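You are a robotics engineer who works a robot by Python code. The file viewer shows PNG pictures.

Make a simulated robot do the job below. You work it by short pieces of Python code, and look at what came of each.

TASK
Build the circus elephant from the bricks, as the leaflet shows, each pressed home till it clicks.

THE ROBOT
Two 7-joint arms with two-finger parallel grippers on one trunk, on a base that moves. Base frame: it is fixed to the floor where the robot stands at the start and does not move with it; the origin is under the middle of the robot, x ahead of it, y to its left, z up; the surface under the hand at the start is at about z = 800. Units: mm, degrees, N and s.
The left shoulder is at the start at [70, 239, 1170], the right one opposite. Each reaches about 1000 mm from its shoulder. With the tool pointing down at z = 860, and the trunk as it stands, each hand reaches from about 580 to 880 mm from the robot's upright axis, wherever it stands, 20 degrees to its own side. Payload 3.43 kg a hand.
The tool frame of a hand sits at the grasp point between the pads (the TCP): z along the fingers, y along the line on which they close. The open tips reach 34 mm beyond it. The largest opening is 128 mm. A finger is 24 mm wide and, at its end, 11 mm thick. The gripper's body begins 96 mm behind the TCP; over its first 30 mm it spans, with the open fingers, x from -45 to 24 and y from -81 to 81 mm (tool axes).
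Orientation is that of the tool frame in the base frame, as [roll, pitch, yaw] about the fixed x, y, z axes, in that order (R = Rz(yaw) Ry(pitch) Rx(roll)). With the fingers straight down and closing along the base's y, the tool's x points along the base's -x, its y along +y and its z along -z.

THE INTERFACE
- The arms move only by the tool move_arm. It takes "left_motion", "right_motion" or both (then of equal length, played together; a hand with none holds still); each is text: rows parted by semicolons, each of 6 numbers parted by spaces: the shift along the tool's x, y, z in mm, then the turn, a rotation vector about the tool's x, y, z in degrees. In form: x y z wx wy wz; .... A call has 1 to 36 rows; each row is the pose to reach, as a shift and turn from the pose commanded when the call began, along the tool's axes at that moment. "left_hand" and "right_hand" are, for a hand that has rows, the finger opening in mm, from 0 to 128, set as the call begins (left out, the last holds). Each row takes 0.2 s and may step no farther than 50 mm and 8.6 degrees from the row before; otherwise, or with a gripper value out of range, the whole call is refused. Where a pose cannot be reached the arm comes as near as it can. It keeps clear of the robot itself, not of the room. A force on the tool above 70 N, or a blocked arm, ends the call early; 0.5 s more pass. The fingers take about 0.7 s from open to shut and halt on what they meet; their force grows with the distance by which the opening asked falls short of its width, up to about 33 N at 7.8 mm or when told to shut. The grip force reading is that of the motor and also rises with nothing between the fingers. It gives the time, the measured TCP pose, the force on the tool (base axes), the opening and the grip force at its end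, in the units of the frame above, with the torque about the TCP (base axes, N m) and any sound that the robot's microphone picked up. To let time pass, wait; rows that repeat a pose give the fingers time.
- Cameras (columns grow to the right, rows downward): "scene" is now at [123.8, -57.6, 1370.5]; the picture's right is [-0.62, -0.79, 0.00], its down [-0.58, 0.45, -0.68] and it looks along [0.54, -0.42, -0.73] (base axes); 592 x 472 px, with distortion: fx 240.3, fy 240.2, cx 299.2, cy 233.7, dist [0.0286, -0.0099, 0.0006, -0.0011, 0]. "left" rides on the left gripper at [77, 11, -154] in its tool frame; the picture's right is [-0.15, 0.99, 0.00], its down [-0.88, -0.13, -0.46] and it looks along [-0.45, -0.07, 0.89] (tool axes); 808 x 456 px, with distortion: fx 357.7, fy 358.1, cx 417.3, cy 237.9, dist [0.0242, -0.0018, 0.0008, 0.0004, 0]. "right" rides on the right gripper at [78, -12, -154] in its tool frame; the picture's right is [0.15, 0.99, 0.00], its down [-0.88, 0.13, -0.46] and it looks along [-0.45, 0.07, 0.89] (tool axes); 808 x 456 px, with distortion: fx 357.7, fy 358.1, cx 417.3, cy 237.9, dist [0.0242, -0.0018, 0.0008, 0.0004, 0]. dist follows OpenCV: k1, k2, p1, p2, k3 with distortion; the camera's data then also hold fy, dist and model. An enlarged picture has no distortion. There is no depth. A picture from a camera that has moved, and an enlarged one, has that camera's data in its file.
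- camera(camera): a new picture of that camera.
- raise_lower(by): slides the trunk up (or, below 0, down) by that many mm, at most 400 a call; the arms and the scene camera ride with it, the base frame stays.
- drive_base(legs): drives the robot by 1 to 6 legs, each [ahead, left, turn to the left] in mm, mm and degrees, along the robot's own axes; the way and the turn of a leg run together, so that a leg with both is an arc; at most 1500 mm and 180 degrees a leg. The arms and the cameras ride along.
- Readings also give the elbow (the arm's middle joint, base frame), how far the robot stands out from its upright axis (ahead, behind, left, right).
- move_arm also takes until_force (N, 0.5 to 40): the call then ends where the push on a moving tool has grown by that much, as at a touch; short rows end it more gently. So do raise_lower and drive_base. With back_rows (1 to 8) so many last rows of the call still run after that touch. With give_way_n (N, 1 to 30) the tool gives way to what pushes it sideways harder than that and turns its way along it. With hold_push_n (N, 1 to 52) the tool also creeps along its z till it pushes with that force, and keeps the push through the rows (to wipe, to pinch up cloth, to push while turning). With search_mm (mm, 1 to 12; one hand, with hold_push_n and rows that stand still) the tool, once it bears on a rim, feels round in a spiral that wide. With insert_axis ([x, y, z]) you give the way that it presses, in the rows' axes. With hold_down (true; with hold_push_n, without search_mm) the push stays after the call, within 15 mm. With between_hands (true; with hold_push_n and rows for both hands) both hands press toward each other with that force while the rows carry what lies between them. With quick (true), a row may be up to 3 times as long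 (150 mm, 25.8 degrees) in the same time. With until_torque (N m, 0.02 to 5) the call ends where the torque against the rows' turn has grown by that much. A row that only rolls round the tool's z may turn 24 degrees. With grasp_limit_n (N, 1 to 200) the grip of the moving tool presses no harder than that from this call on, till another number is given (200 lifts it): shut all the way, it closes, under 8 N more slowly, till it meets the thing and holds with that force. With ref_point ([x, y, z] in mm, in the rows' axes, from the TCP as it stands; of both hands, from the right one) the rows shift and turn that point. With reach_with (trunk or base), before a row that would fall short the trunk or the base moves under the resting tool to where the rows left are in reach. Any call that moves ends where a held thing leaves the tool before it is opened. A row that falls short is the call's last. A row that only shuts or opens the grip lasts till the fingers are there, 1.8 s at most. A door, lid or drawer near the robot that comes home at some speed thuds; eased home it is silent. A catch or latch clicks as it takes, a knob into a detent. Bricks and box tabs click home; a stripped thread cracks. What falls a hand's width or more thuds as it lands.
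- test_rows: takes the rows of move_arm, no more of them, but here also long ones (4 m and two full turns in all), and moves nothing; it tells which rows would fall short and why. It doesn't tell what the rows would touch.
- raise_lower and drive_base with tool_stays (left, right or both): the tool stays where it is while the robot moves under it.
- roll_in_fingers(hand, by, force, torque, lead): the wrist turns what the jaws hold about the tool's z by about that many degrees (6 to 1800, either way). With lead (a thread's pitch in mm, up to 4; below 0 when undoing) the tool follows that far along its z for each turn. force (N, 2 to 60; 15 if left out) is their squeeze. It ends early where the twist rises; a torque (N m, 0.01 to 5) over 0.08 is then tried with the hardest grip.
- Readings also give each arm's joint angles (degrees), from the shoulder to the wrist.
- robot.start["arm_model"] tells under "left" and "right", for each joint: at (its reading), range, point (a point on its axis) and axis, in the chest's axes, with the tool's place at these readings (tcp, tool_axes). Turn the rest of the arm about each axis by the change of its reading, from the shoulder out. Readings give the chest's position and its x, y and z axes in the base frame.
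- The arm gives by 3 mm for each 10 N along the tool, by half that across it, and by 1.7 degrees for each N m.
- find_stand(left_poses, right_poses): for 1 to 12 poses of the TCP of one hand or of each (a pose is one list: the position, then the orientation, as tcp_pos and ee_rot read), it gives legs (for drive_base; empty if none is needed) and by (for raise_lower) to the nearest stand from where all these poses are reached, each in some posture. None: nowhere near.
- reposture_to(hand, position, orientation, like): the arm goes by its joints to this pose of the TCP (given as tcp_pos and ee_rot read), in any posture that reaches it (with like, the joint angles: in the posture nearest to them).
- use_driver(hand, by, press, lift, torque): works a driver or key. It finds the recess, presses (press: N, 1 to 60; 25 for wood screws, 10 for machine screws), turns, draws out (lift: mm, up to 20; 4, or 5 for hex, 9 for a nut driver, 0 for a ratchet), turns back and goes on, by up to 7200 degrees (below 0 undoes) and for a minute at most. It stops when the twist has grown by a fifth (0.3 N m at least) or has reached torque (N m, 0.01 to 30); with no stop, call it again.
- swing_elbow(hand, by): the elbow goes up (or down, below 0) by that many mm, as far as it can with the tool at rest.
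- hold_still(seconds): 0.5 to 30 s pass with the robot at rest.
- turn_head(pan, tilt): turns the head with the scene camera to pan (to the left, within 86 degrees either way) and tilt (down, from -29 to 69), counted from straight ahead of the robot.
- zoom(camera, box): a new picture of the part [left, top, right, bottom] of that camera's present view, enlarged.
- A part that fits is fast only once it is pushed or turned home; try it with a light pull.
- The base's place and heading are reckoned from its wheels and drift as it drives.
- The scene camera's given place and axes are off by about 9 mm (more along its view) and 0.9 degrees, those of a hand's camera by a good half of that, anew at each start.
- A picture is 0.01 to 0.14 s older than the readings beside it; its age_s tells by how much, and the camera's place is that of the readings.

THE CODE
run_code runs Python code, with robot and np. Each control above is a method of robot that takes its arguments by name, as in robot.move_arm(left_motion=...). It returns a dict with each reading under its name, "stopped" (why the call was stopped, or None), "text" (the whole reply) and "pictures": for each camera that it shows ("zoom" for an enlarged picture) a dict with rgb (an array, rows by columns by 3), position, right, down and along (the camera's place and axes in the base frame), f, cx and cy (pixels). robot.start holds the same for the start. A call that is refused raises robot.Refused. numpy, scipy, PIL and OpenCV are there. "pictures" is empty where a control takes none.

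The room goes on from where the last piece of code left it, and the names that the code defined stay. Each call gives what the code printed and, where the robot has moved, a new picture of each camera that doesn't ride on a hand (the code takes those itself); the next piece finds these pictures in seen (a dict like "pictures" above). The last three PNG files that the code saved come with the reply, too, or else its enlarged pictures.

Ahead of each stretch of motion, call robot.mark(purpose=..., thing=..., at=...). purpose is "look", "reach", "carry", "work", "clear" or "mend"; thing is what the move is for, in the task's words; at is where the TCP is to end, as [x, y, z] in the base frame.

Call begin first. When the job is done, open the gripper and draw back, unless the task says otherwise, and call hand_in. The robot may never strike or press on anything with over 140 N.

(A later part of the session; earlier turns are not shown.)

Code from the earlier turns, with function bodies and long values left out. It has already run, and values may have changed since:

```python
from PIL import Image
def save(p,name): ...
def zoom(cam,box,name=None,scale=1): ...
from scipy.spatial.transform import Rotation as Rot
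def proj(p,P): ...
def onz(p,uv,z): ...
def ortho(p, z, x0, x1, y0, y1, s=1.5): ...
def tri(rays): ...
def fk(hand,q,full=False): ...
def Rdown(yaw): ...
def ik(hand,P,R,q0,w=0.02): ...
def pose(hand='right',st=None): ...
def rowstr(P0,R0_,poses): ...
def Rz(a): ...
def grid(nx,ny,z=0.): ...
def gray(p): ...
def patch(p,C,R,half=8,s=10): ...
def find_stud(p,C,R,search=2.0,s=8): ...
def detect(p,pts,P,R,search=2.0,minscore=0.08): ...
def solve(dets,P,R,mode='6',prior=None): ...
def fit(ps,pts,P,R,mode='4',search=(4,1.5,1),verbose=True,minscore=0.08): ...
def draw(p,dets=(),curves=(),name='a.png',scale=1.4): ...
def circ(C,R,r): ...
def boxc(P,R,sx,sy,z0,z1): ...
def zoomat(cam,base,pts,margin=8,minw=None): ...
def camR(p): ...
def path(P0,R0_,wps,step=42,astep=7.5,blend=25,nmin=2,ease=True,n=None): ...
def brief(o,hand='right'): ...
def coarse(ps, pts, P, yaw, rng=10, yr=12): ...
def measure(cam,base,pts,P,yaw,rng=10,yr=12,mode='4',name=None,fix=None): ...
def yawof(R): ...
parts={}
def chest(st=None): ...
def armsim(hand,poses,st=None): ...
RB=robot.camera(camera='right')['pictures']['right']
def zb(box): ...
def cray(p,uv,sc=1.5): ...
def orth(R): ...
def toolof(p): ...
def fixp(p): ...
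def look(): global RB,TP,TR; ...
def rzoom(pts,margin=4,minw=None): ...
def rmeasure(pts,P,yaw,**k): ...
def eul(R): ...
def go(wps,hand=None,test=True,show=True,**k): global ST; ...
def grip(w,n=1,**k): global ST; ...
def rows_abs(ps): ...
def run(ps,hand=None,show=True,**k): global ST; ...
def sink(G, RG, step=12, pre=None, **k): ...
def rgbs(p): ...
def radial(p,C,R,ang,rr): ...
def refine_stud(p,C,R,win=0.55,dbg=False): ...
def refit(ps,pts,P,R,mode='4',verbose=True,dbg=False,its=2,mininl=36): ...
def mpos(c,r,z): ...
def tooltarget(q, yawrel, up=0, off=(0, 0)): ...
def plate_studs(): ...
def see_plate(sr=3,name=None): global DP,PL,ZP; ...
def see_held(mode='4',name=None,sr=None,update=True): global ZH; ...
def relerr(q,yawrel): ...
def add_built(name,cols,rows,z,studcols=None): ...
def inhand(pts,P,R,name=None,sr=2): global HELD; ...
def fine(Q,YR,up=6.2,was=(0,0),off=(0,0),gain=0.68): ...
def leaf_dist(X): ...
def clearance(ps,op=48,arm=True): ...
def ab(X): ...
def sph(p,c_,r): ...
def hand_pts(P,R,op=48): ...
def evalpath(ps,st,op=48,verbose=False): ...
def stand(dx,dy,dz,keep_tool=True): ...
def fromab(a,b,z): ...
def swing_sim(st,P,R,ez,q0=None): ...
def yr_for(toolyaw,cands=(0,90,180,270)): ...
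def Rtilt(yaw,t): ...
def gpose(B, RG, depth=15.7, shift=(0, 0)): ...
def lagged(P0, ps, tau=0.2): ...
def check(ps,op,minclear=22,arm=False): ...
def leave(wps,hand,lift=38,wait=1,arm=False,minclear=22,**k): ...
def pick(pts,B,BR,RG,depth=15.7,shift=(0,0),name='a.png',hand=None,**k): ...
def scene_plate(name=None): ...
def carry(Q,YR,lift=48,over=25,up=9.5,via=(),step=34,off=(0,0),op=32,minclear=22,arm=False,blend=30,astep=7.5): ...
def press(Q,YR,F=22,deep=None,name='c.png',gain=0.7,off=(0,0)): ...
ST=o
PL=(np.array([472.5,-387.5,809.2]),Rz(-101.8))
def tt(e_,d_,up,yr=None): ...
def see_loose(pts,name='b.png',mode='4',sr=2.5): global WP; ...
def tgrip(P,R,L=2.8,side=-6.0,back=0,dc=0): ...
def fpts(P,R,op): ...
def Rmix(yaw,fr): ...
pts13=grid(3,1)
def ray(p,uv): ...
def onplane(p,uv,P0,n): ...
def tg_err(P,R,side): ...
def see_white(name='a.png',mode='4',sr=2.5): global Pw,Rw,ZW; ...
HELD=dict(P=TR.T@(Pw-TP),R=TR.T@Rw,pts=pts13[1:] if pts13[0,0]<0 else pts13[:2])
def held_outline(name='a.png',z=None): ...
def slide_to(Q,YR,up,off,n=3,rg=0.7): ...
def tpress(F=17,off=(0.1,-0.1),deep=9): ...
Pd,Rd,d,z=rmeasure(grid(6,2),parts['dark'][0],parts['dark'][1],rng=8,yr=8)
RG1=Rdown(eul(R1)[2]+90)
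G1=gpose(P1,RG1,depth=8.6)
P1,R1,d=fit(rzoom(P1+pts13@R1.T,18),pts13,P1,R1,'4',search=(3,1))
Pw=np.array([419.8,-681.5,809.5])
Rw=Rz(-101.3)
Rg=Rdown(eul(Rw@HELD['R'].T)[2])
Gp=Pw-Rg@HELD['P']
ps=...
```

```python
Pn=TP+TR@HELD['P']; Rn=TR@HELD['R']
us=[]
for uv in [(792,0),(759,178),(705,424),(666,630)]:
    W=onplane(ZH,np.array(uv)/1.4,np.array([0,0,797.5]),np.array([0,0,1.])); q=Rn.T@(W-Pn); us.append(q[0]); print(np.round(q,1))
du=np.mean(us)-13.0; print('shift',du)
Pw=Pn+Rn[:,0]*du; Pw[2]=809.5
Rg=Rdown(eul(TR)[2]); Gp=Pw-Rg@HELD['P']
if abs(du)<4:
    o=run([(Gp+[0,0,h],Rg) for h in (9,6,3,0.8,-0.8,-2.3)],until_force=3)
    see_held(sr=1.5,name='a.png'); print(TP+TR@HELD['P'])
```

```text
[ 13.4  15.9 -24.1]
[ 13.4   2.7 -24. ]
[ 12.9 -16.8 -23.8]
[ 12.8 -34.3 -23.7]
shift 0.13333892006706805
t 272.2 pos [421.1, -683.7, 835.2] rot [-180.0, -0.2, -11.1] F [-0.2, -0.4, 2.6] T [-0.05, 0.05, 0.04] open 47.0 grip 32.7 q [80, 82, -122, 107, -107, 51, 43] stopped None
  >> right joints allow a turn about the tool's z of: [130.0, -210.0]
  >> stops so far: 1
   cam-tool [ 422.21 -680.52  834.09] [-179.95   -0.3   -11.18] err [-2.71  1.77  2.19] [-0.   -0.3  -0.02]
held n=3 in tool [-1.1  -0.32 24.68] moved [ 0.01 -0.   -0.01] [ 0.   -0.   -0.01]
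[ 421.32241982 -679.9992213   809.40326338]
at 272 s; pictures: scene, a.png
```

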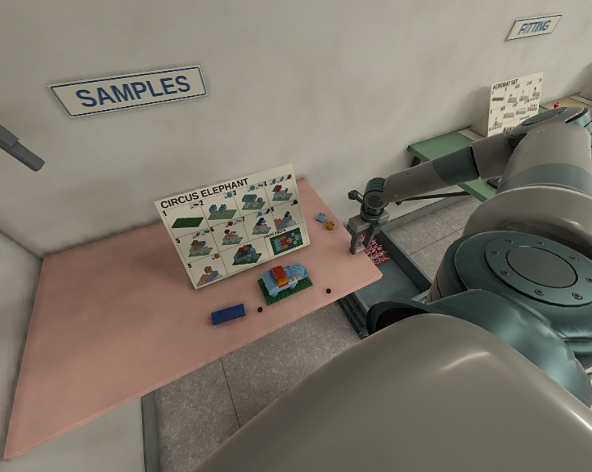

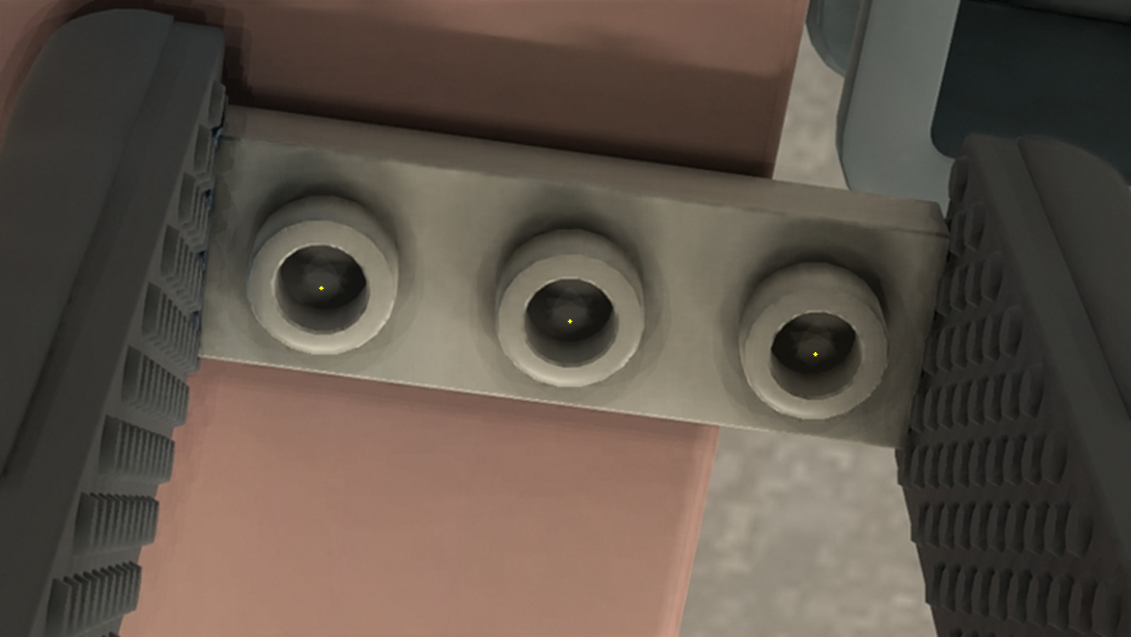

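```python
Pw=TP+TR@HELD['P']; Rw=Rz(eul(TR@HELD['R'])[2])
Gh,RGh=tgrip(Pw,Rw,side=6,back=16)
Rmid=Rot.from_rotvec(Rot.from_matrix(RGh@TR.T).as_rotvec()*0.5).as_matrix()@TR
tipmid=Pw+Rw@[13,4,13]
ps=[(TP+[0,0,0.3],TR.copy())]*2+[(TP+[0,0,h],TR) for h in (4,12,19)]+path(TP+[0,0,19],TR,[(tipmid-Rmid[:,2]*34,Rmid),(Gh,RGh)],astep=7.5)
for P,R in ps:
    l=(fpts(P,R,56)-Pw)@Rw; L_=l[l[:,0]<8]; R_=l[l[:,0]>=8]
    print('left finger u %.0f..%.0f zmin %.1f | right u>=%.1f zmin %.1f'%(L_[:,0].min(),L_[:,0].max(),L_[:,2].min(),R_[:,0].min(),R_[:,2].min()))
check(ps,56,22,arm=True)
robot.mark(purpose='reach',thing='white 1x3 plate (far tusk), by its middle stud and free end',at=[float(round(x)) for x in tgrip(Pw,Rw,side=6)[0]])
o=run(ps,hand=56)
see_white(sr=5); tg_err(Pw,Rw,6)
```

```text
left finger u -39..-28 zmin -9.0 | right u>=28.3 zmin -9.1
left finger u -39..-28 zmin -9.0 | right u>=28.3 zmin -9.1
left finger u -39..-28 zmin -5.3 | right u>=28.3 zmin -5.4
left finger u -39..-28 zmin 2.7 | right u>=28.3 zmin 2.6
left finger u -39..-28 zmin 9.7 | right u>=28.3 zmin 9.6
left finger u -35..-23 zmin 12.2 | right u>=31.4 zmin 7.6
left finger u -30..-16 zmin 16.4 | right u>=36.3 zmin 4.5
left finger u -25..-10 zmin 18.7 | right u>=39.2 zmin -0.4
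left finger u -22..-6 zmin 18.7 | right u>=39.9 zmin -7.5
left finger u -20..-3 zmin 18.0 | right u>=39.7 zmin -13.2
left finger u -18..-2 zmin 17.7 | right u>=39.5 zmin -15.8
rows 11 leaflet clearance 146 forearm 221 wall 354
t 275.1 pos [421.5, -718.0, 841.6] rot [-149.8, 0.5, -11.4] F [0.5, -0.4, -0.5] T [0.03, 0.0, -0.03] open 55.9 grip 0.0 q [73, 84, -119, 84, -44, 47, -21] stopped None
  >> right joints allow a turn about the tool's z of: [190.0, -150.0]
  >> stops so far: 1
   cam-tool [ 421.74 -715.26  841.95] [-149.82    0.51  -11.43] err [ 0.76 -2.41 -0.59] [ 0.28  0.46 -0.31]
refit n=3 rms=0.01px [ 421.73 -681.5   811.03] [   0.      0.   -100.96]
tool vs grip (tool axes) [  0.43   1.84 -14.5 ] deg [ 0.18 -0.2   0.66]
at 275 s; pictures: scene, a.png
```

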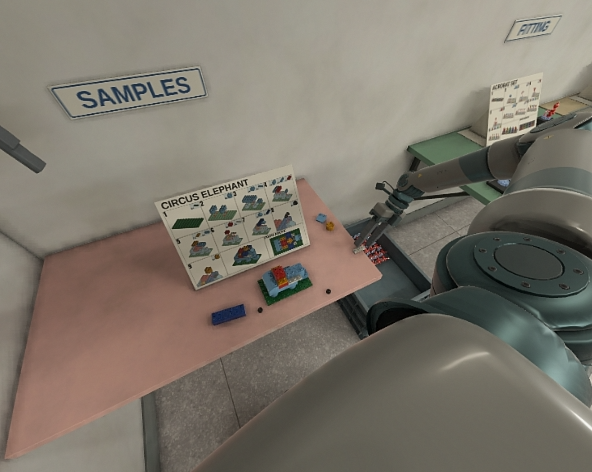

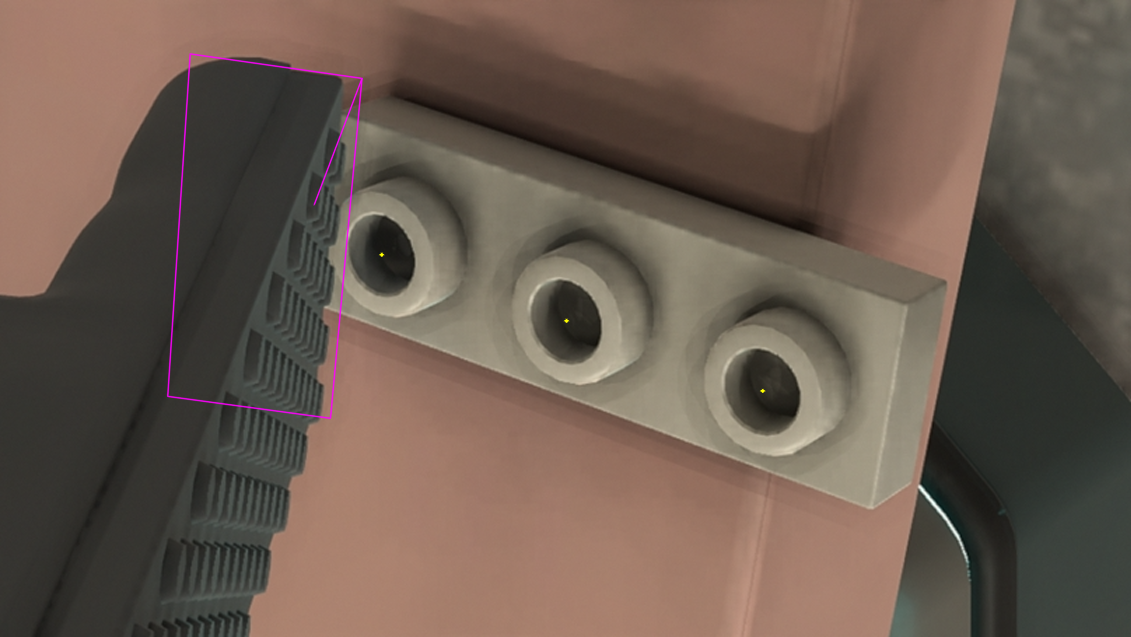

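```python
ps=[tgrip(Pw,Rw,side=6,back=b,dc=0.4) for b in (12.5,8.5,4.5,2.2)]
o=run(ps,hand=38)
see_white(); tg_err(Pw,Rw,6)
```

```text
t 276.4 pos [421.1, -708.8, 831.8] rot [-150.0, 0.1, -10.9] F [0.8, 0.1, 0.3] T [0.02, -0.02, 0.0] open 37.9 grip 0.0 q [71, 83, -119, 84, -43, 45, -21] stopped None
  >> right joints allow a turn about the tool's z of: [200.0, -150.0]
  >> stops so far: 1
   cam-tool [ 422.13 -706.28  831.54] [-1.4994e+02  9.0000e-02 -1.0860e+01] err [-0.6   1.64 -0.48] [0.08 0.08 0.11]
refit n=2 rms=0.00px [ 421.83 -679.97  810.35] [   0.      0.   -100.81]
tool vs grip (tool axes) [-0.78  0.34 -2.39] deg [ 0.06 -0.06  0.08]
at 276 s; pictures: scene, a.png
```

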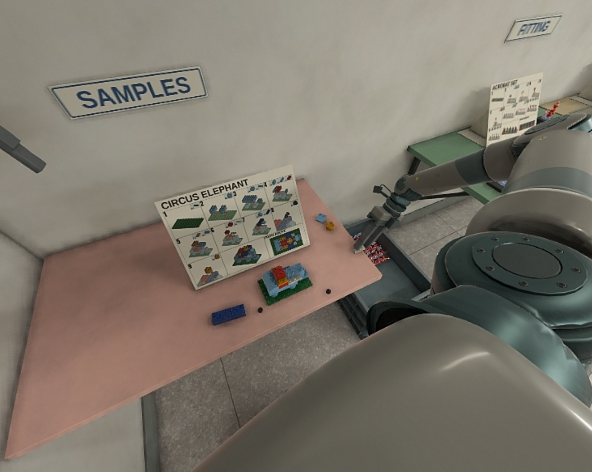

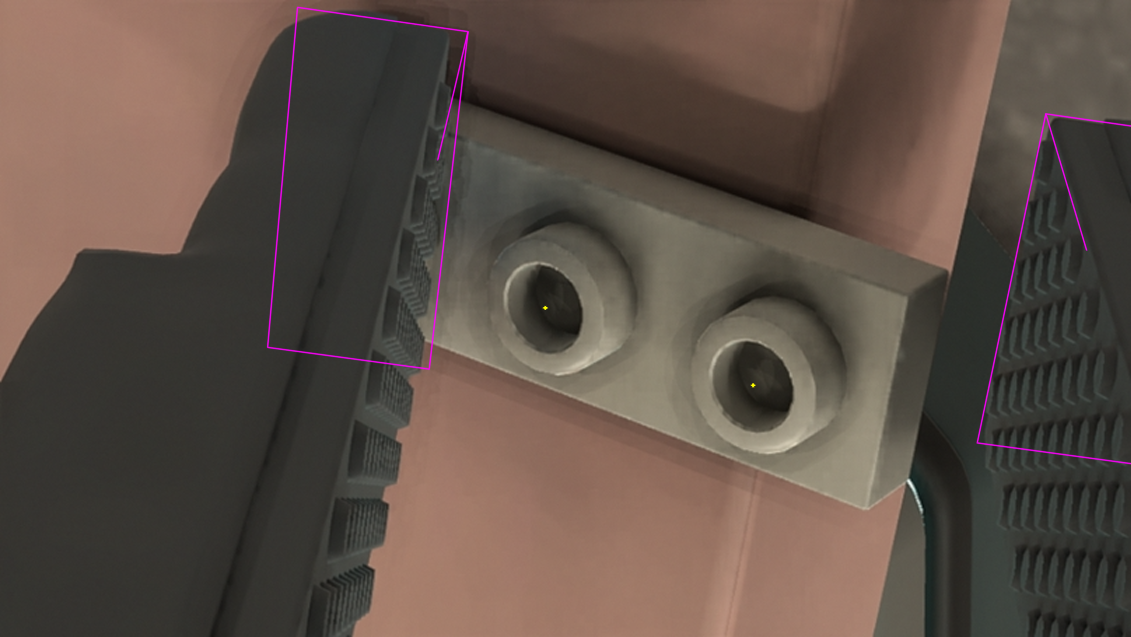

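```python
G,RG=tgrip(Pw,Rw,back=-0.1,dc=0.1,side=6.0)
o=run([(G,TR.copy())]*2)
see_white(); e,w=tg_err(Pw,Rw,6)
if abs(e[2])<0.55 and abs(e[1])<0.7 and e[0]>-1.0:
    o=grip(0,grasp_limit_n=12)
    see_white('b.png'); e,w=tg_err(Pw,Rw,6)
```

```text
t 276.9 pos [422.7, -708.5, 830.0] rot [-150.0, 0.1, -10.9] F [0.4, -0.2, 0.2] T [-0.01, 0.03, 0.02] open 37.9 grip 0.0 q [71, 83, -119, 84, -43, 45, -21] stopped None
  >> right joints allow a turn about the tool's z of: [200.0, -150.0]
  >> stops so far: 1
   cam-tool [ 422.15 -705.41  829.5 ] [-1.4999e+02  3.0000e-02 -1.0860e+01] err [-1.01 -0.41  0.  ] [-0.06 -0.05 -0.  ]
refit n=2 rms=0.00px [ 420.61 -680.28  809.63] [   0.      0.   -100.88]
tool vs grip (tool axes) [ 0.26 -0.22 -0.56] deg [ 0.01 -0.04 -0.  ]
at 277 s; pictures: scene, a.png
```

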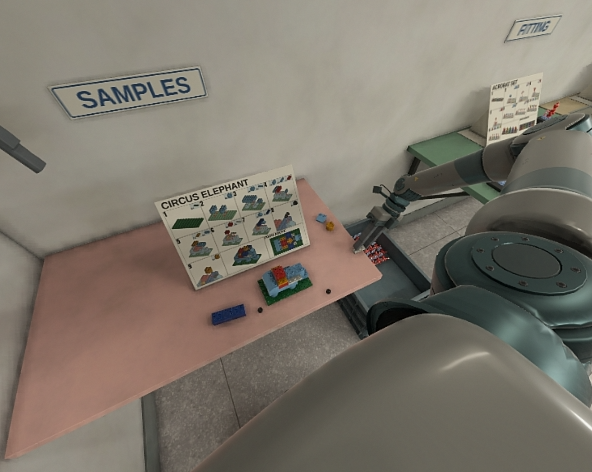

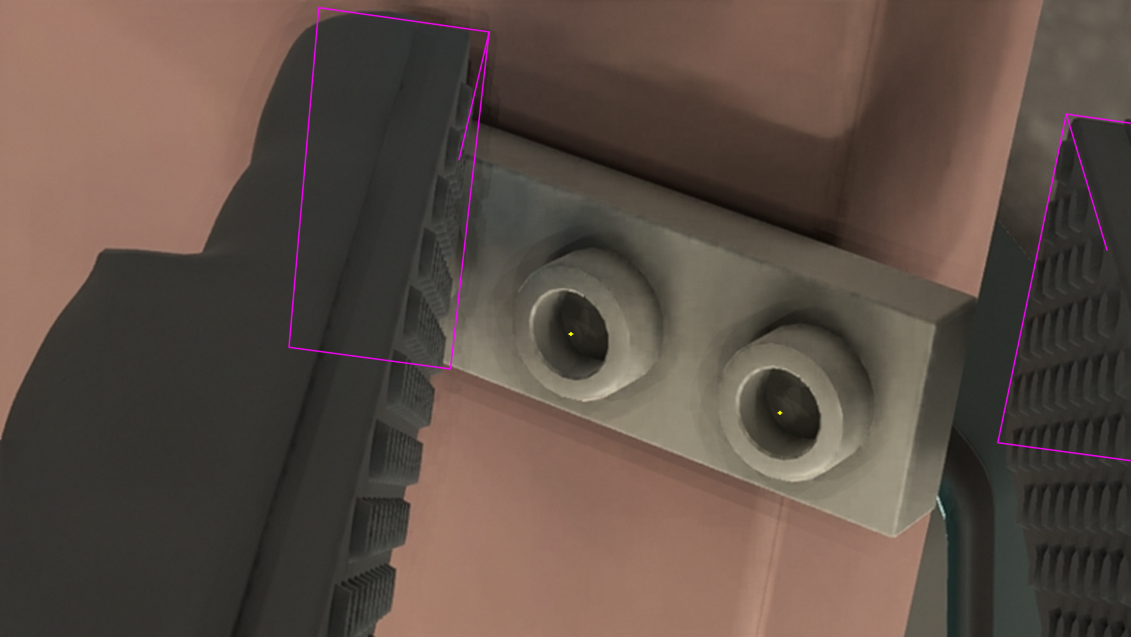

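```python
o=run([(TP+TR@[-0.1,0.2,0.7],TR.copy())]*2)
see_white(); e,w=tg_err(Pw,Rw,6)
if abs(e[2])<0.55 and abs(e[1])<0.7 and e[0]>-1.0:
    o=grip(0,grasp_limit_n=12)
    see_white('b.png'); e,w=tg_err(Pw,Rw,6)
```

```text
t 277.4 pos [422.4, -708.1, 829.5] rot [-150.0, 0.1, -10.9] F [0.2, -0.2, 1.3] T [0.0, -0.04, -0.01] open 38.0 grip 0.1 q [71, 83, -119, 84, -43, 44, -21] stopped None
  >> right joints allow a turn about the tool's z of: [200.0, -150.0]
  >> stops so far: 1
   cam-tool [ 421.78 -705.03  829.08] [-1.4999e+02  2.0000e-02 -1.0860e+01] err [-0.31  0.19  0.28] [-0.01 -0.01  0.  ]
refit n=2 rms=0.00px [ 420.45 -680.15  809.6 ] [   0.      0.   -100.87]
tool vs grip (tool axes) [ 0.   -0.2  -0.11] deg [ 0.01 -0.02 -0.  ]
t 278.9 pos [422.0, -707.5, 828.3] rot [-149.7, 0.0, -11.0] F [-0.8, 0.8, 1.2] T [0.04, 0.03, 0.0] open 28.8 grip 9.9 q [71, 83, -119, 84, -43, 44, -22] stopped None
  >> right joints allow a turn about the tool's z of: [200.0, -150.0]
  >> stops so far: 1
refit n=2 rms=0.00px [ 421.12 -679.06  811.05] [   0.      0.   -100.71]
tool vs grip (tool axes) [-0.09  0.12  0.08] deg [0.15 0.22 0.2 ]
at 279 s; pictures: scene, a.png, b.png
```

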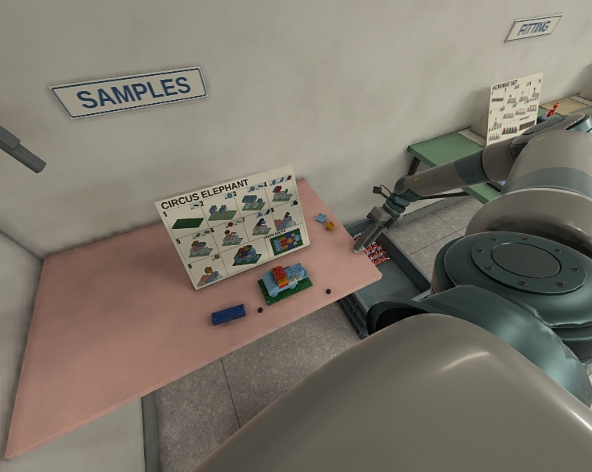

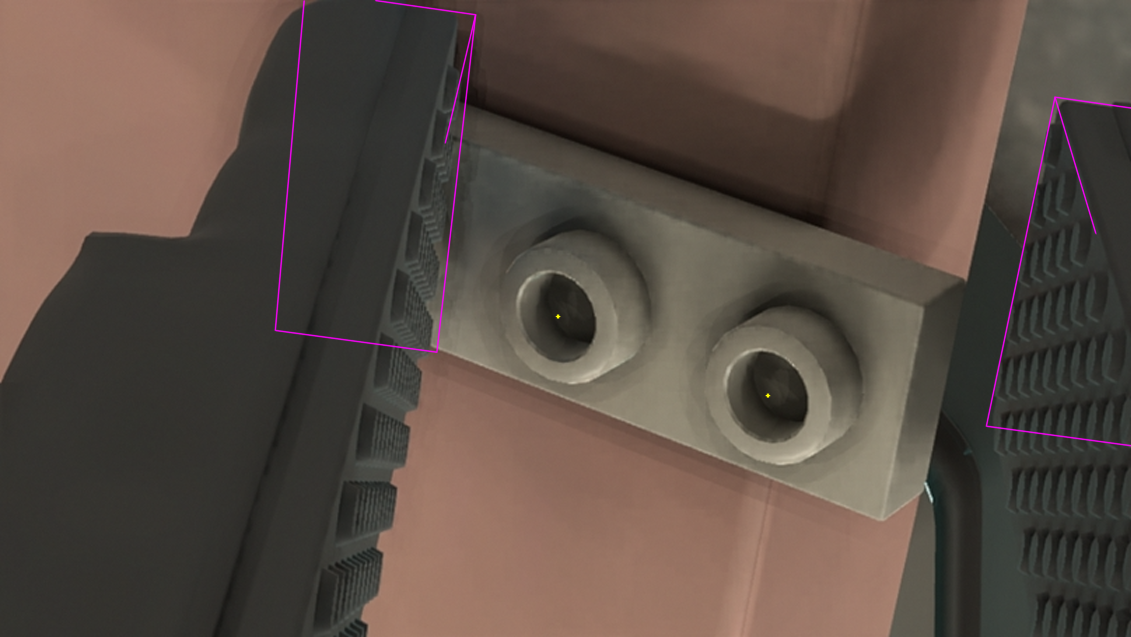

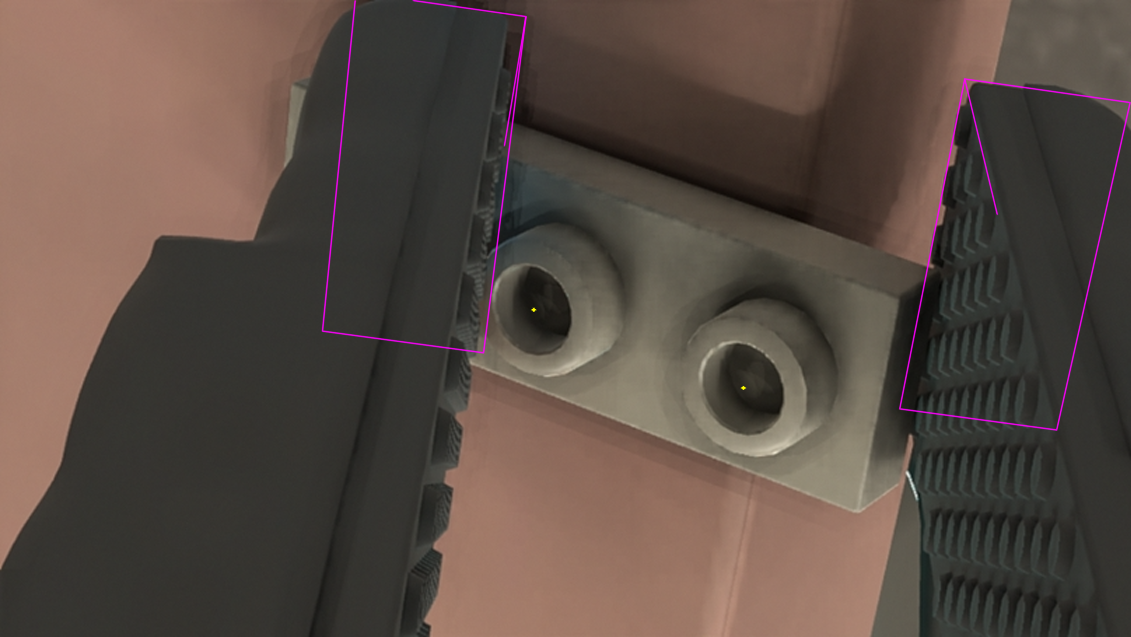

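```python
HELD=dict(P=TR.T@(Pw-TP)+np.array([-0.08,0,0.2]),R=TR.T@Rw,pts=pts13[1:])
Q=mpos(6,4,44.8); YR=0
sc=robot.zoom(camera='scene',box=[335,195,415,265])['pictures']['zoom']; Image.fromarray(sc['rgb']).resize((1184,944),Image.LANCZOS).save('a.png')
wps=[(TP+[0,8,42],TR),tooltarget(Q,YR,up=28,off=(140,8)),tooltarget(Q,YR,up=28,off=(24,14)),tooltarget(Q,YR,up=11,off=(4.5,5.5))]
ps=[(TP+[0,0,h],TR) for h in (0,2,9,20)]+path(TP+[0,0,20],TR,wps,step=34,blend=30)
check(ps,30,22,arm=True)
for P,R in ps: print(np.round(PL[1].T@(P+R@HELD['P']-PL[0])-Q),end=' ')
```

```text
rows 15 leaflet clearance 78 forearm 159 wall 322
[278. -21. -45.] [278. -21. -43.] [278. -21. -36.] [278. -21. -25.] [270. -22.  -8.] [243. -16.   4.] [214.  -9.  11.] [184.  -2.  17.] [155.   4.  24.] [125.   8.  28.] [94. 10. 28.] [63. 12. 28.] [33. 13. 27.] [12.  9. 18.] [ 4.  5. 11.]
at 279 s; pictures: scene, a.png
```

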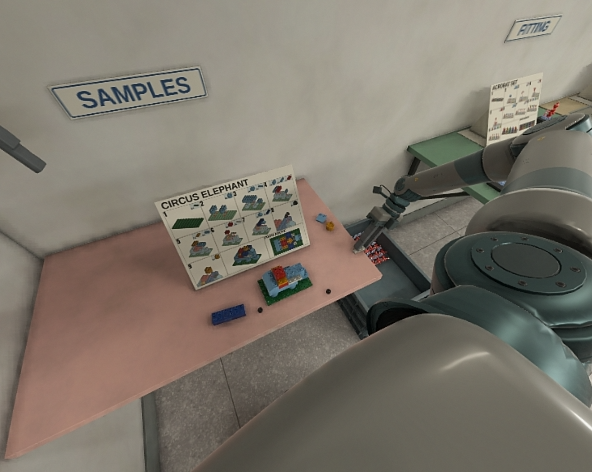

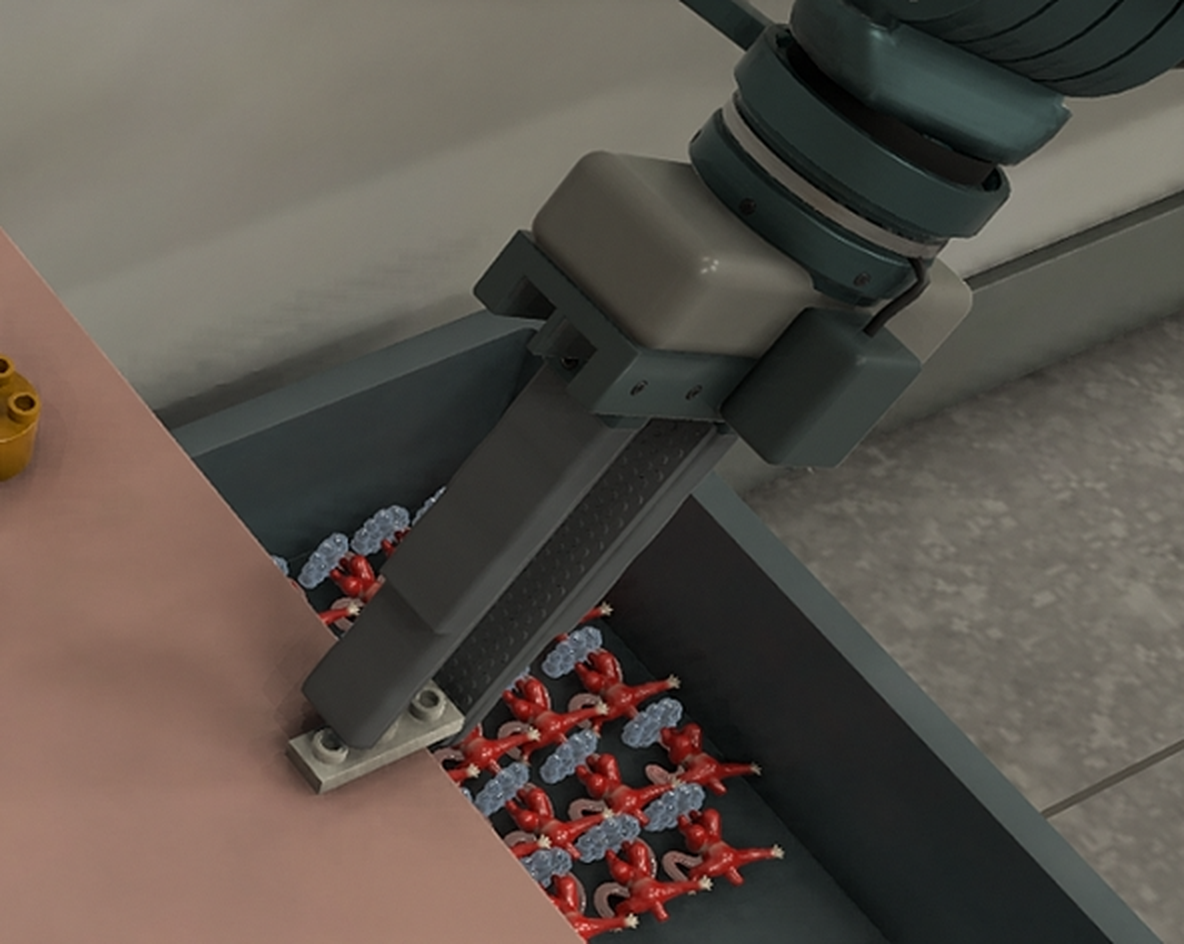

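```python
robot.mark(purpose='carry',thing='white 1x3 plate (far tusk)',at=[float(round(x)) for x in tooltarget(Q,YR)[0]])
o=run(ps,hand=0,grasp_limit_n=200)
see_plate(sr=5,name='a.png'); held_outline('b.png'); see_held(update=False); relerr(Q,YR); print(HELD['P'])
```

```text
t 282.5 pos [502.1, -443.8, 884.2] rot [-149.9, 0.1, -11.4] F [0.0, 1.2, 0.3] T [0.0, 0.02, -0.01] open 28.5 grip 32.5 q [82, 68, -121, 113, -85, 32, 45] stopped None
  >> right joints allow a turn about the tool's z of: [130.0, -220.0]
  >> stops so far: 1
   cam-tool [ 503.62 -440.76  883.83] [-1.4997e+02  1.1000e-01 -1.1370e+01] err [ 0.63  0.76 -2.05] [-0.09  0.09  0.47]
refit n=22 rms=0.15px [ 479.46 -382.15  810.6 ] [-2.1000e-01 -5.0000e-02 -1.0165e+02]
held n=2 in tool [ -6.26 -11.4   29.25] moved [-0.11  0.02  0.28] [0.   0.02 0.04]
brick vs seat [4.22 5.   9.15] deg [ 0.01 -0.07  0.56]
[ -6.14251495 -11.41975249  28.97707577]
at 282 s; pictures: scene, a.png, b.png
```

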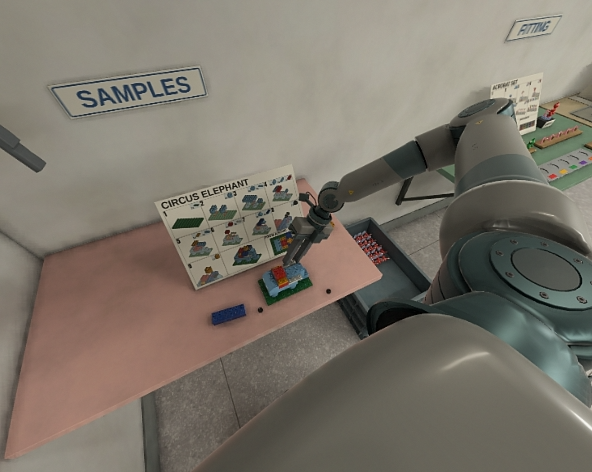

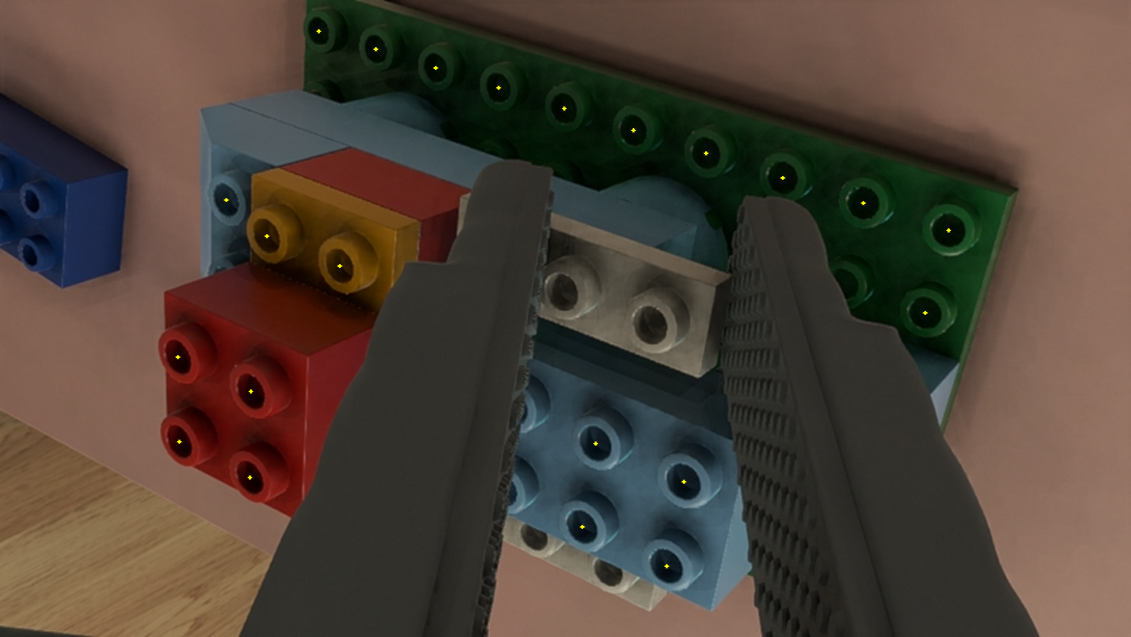

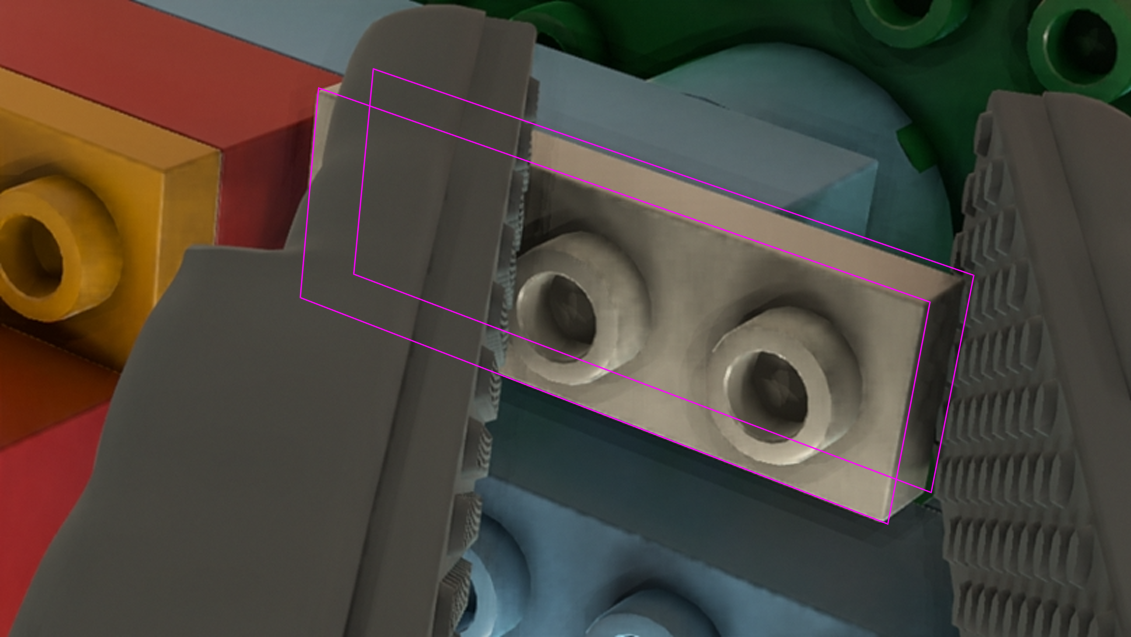

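```python
slide_to(Q,YR,6.8,(0.8,0.9))
see_plate(name='a.png'); held_outline('b.png'); relerr(Q,YR)
```

```text
t 283.4 pos [498.1, -440.3, 881.3] rot [-149.9, 0.2, -11.9] F [-0.6, 0.8, 0.0] T [-0.02, -0.02, 0.01] open 28.5 grip 32.8 q [82, 68, -121, 114, -87, 31, 47] stopped None
  >> right joints allow a turn about the tool's z of: [130.0, -220.0]
  >> stops so far: 1
   cam-tool [ 499.06 -437.13  881.93] [-149.8     0.17  -11.92] err [-1.05 -0.52  0.45] [ 0.13  0.03 -0.16]
refit n=26 rms=0.19px [ 478.36 -382.2   811.34] [-1.800e-01  7.000e-02 -1.017e+02]
brick vs seat [1.05 1.15 6.62] deg [-0.09 -0.02  0.06]
at 283 s; pictures: scene, a.png, b.png
```

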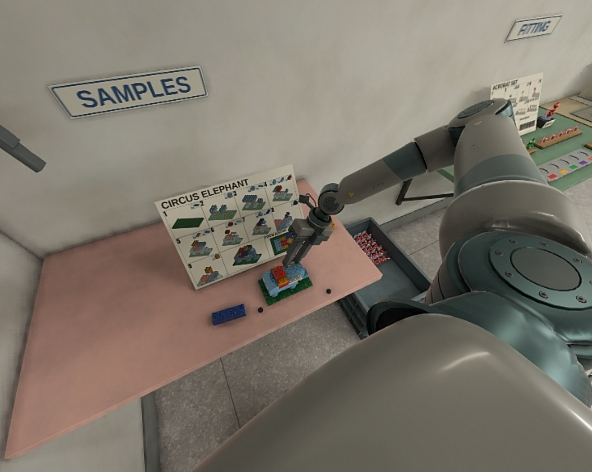

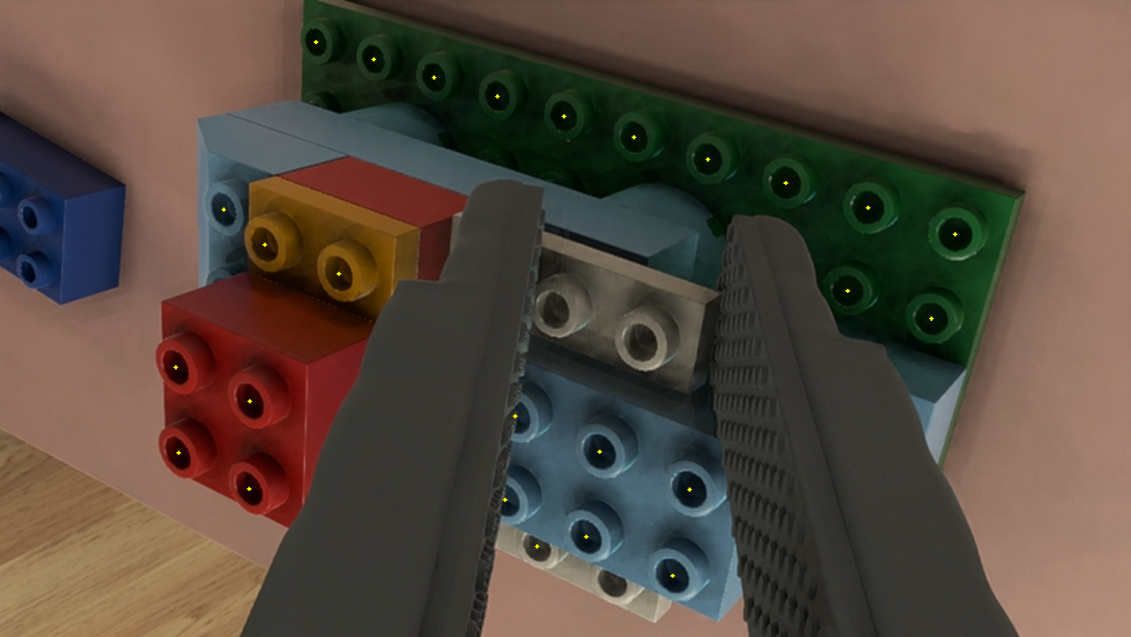

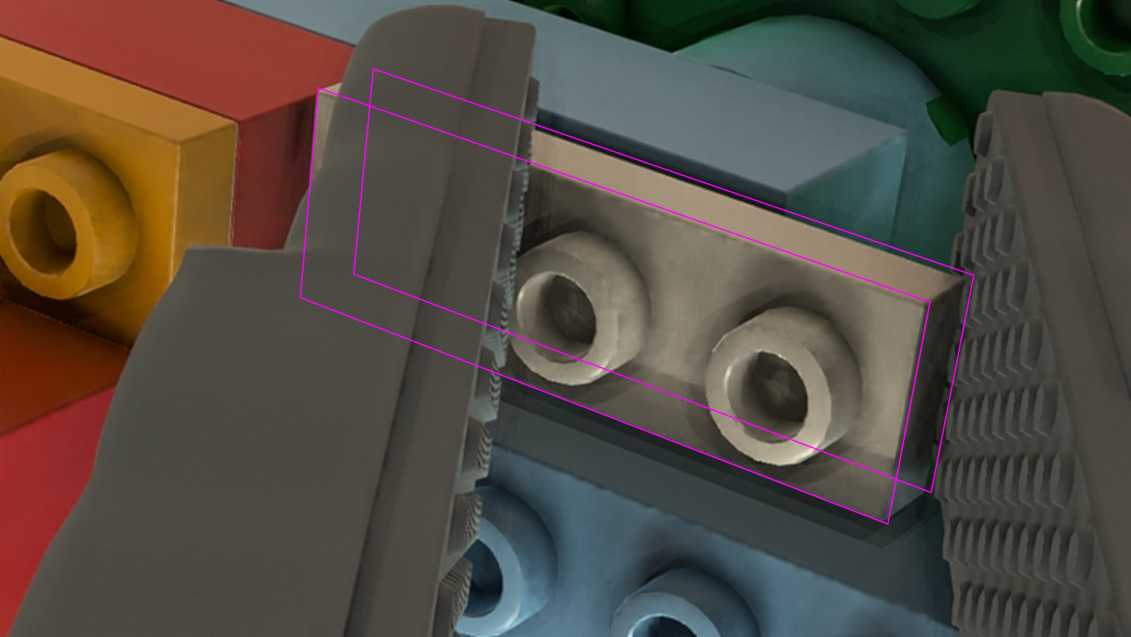

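```python
robot.mark(purpose='work',thing='white 1x3 plate (far tusk): press home',at=[float(round(x)) for x in tooltarget(Q,YR)[0]])
print(tpress(off=(0.1,0.15)))
```

```text
brick vs seat [1.05 1.15 6.62] deg [-0.09 -0.02  0.06]
t 285.9 pos [499.4, -438.6, 874.3] rot [-149.1, -0.4, -11.7] F [0.4, -0.7, 0.3] T [0.13, -0.06, 0.03] open 28.4 grip 32.2 q [82, 67, -123, 113, -86, 29, 46] stopped stopped in row 8 (right hand): the force on the tool changed by as much as was asked; the commanded pose now lies on the row's line, as far along as the tool got
  >> right joints allow a turn about the tool's z of: [130.0, -220.0]
  >> heard: click
  >> stops so far: 1
  >> stopped in row 8 (right hand): the force on the tool changed by as much as was asked; the commanded pose now lies on the row's line, as far along as the tool got
   cam-tool [ 498.24 -435.63  875.8 ] [-149.08   -0.28  -11.76] err [-0.29 -1.13  8.98] [ 0.61 -0.59  0.17]
refit n=24 rms=0.16px [ 478.14 -382.52  812.64] [-2.3000e-01  2.0000e-02 -1.0108e+02]
brick vs seat [-0.51  0.01 -0.56] deg [ 0.42  0.75 -0.39]
True
at 286 s; pictures: scene, a.png, b.png
```

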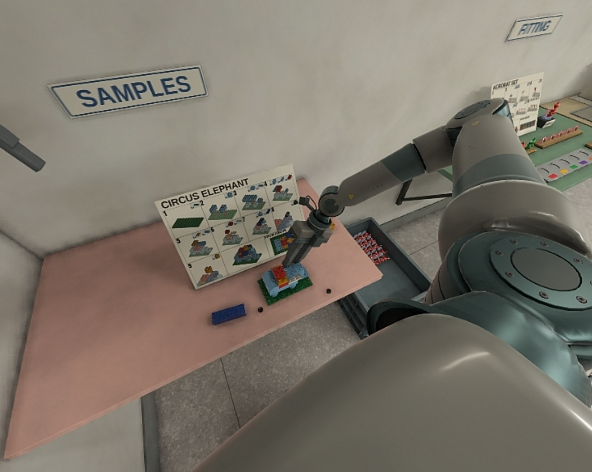

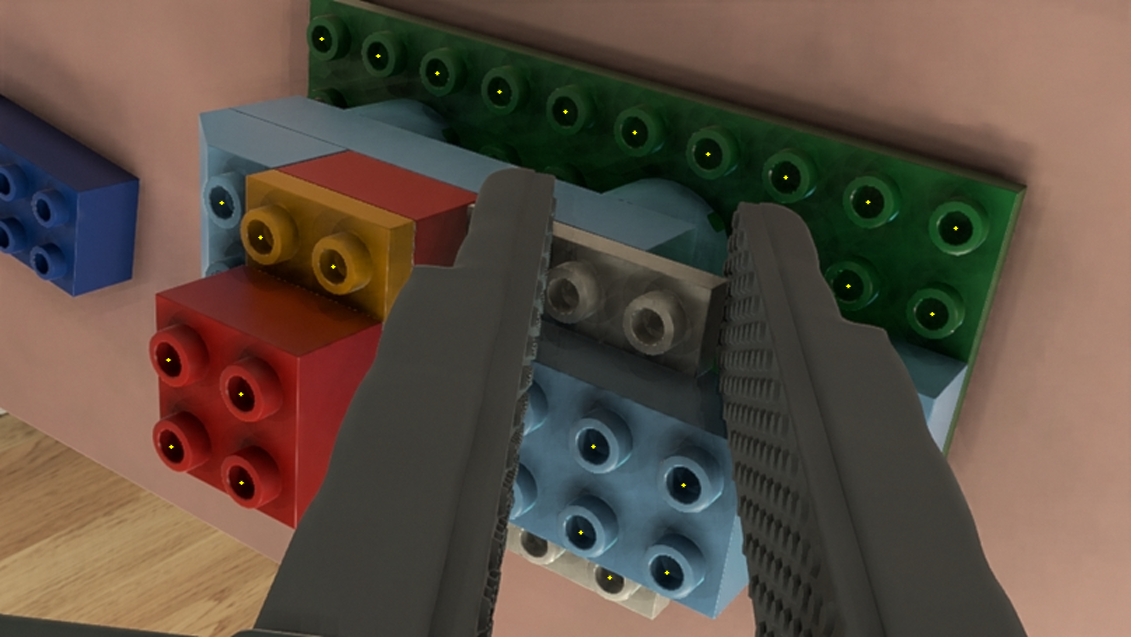

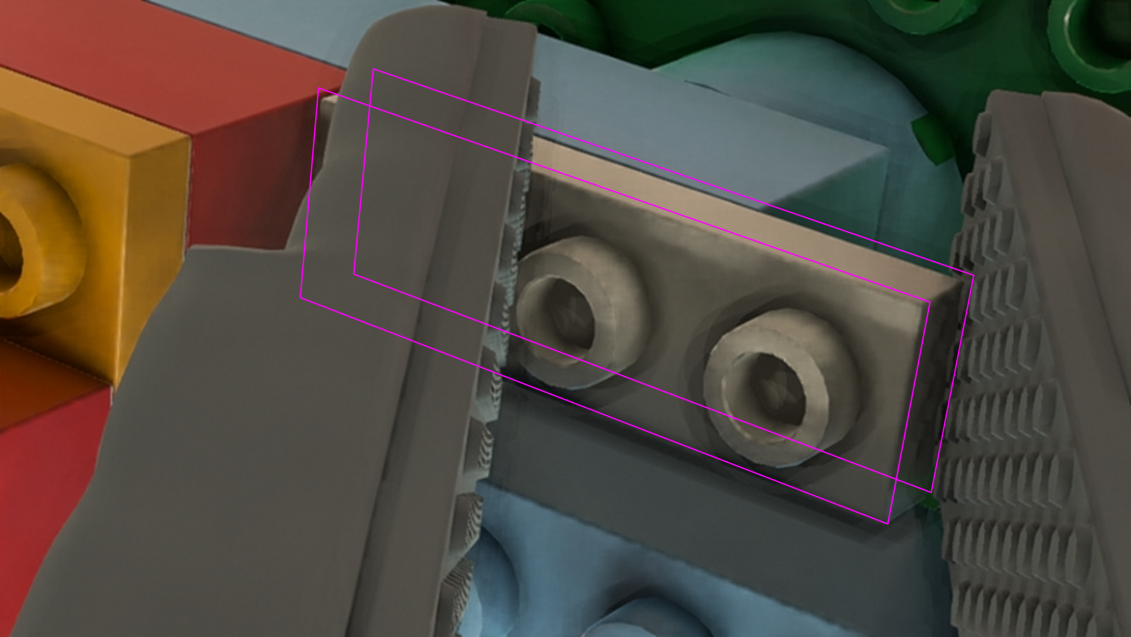

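```python
add_built('tusk far',[5,6,7],[4],44.8)
zoom('scene',[245,200,305,248],'a.png',2)
zoom('scene',[190,235,280,295],'b.png',2)
save(RB,'c.png')
```

```text
at 286 s; pictures: a.png, b.png, c.png
```

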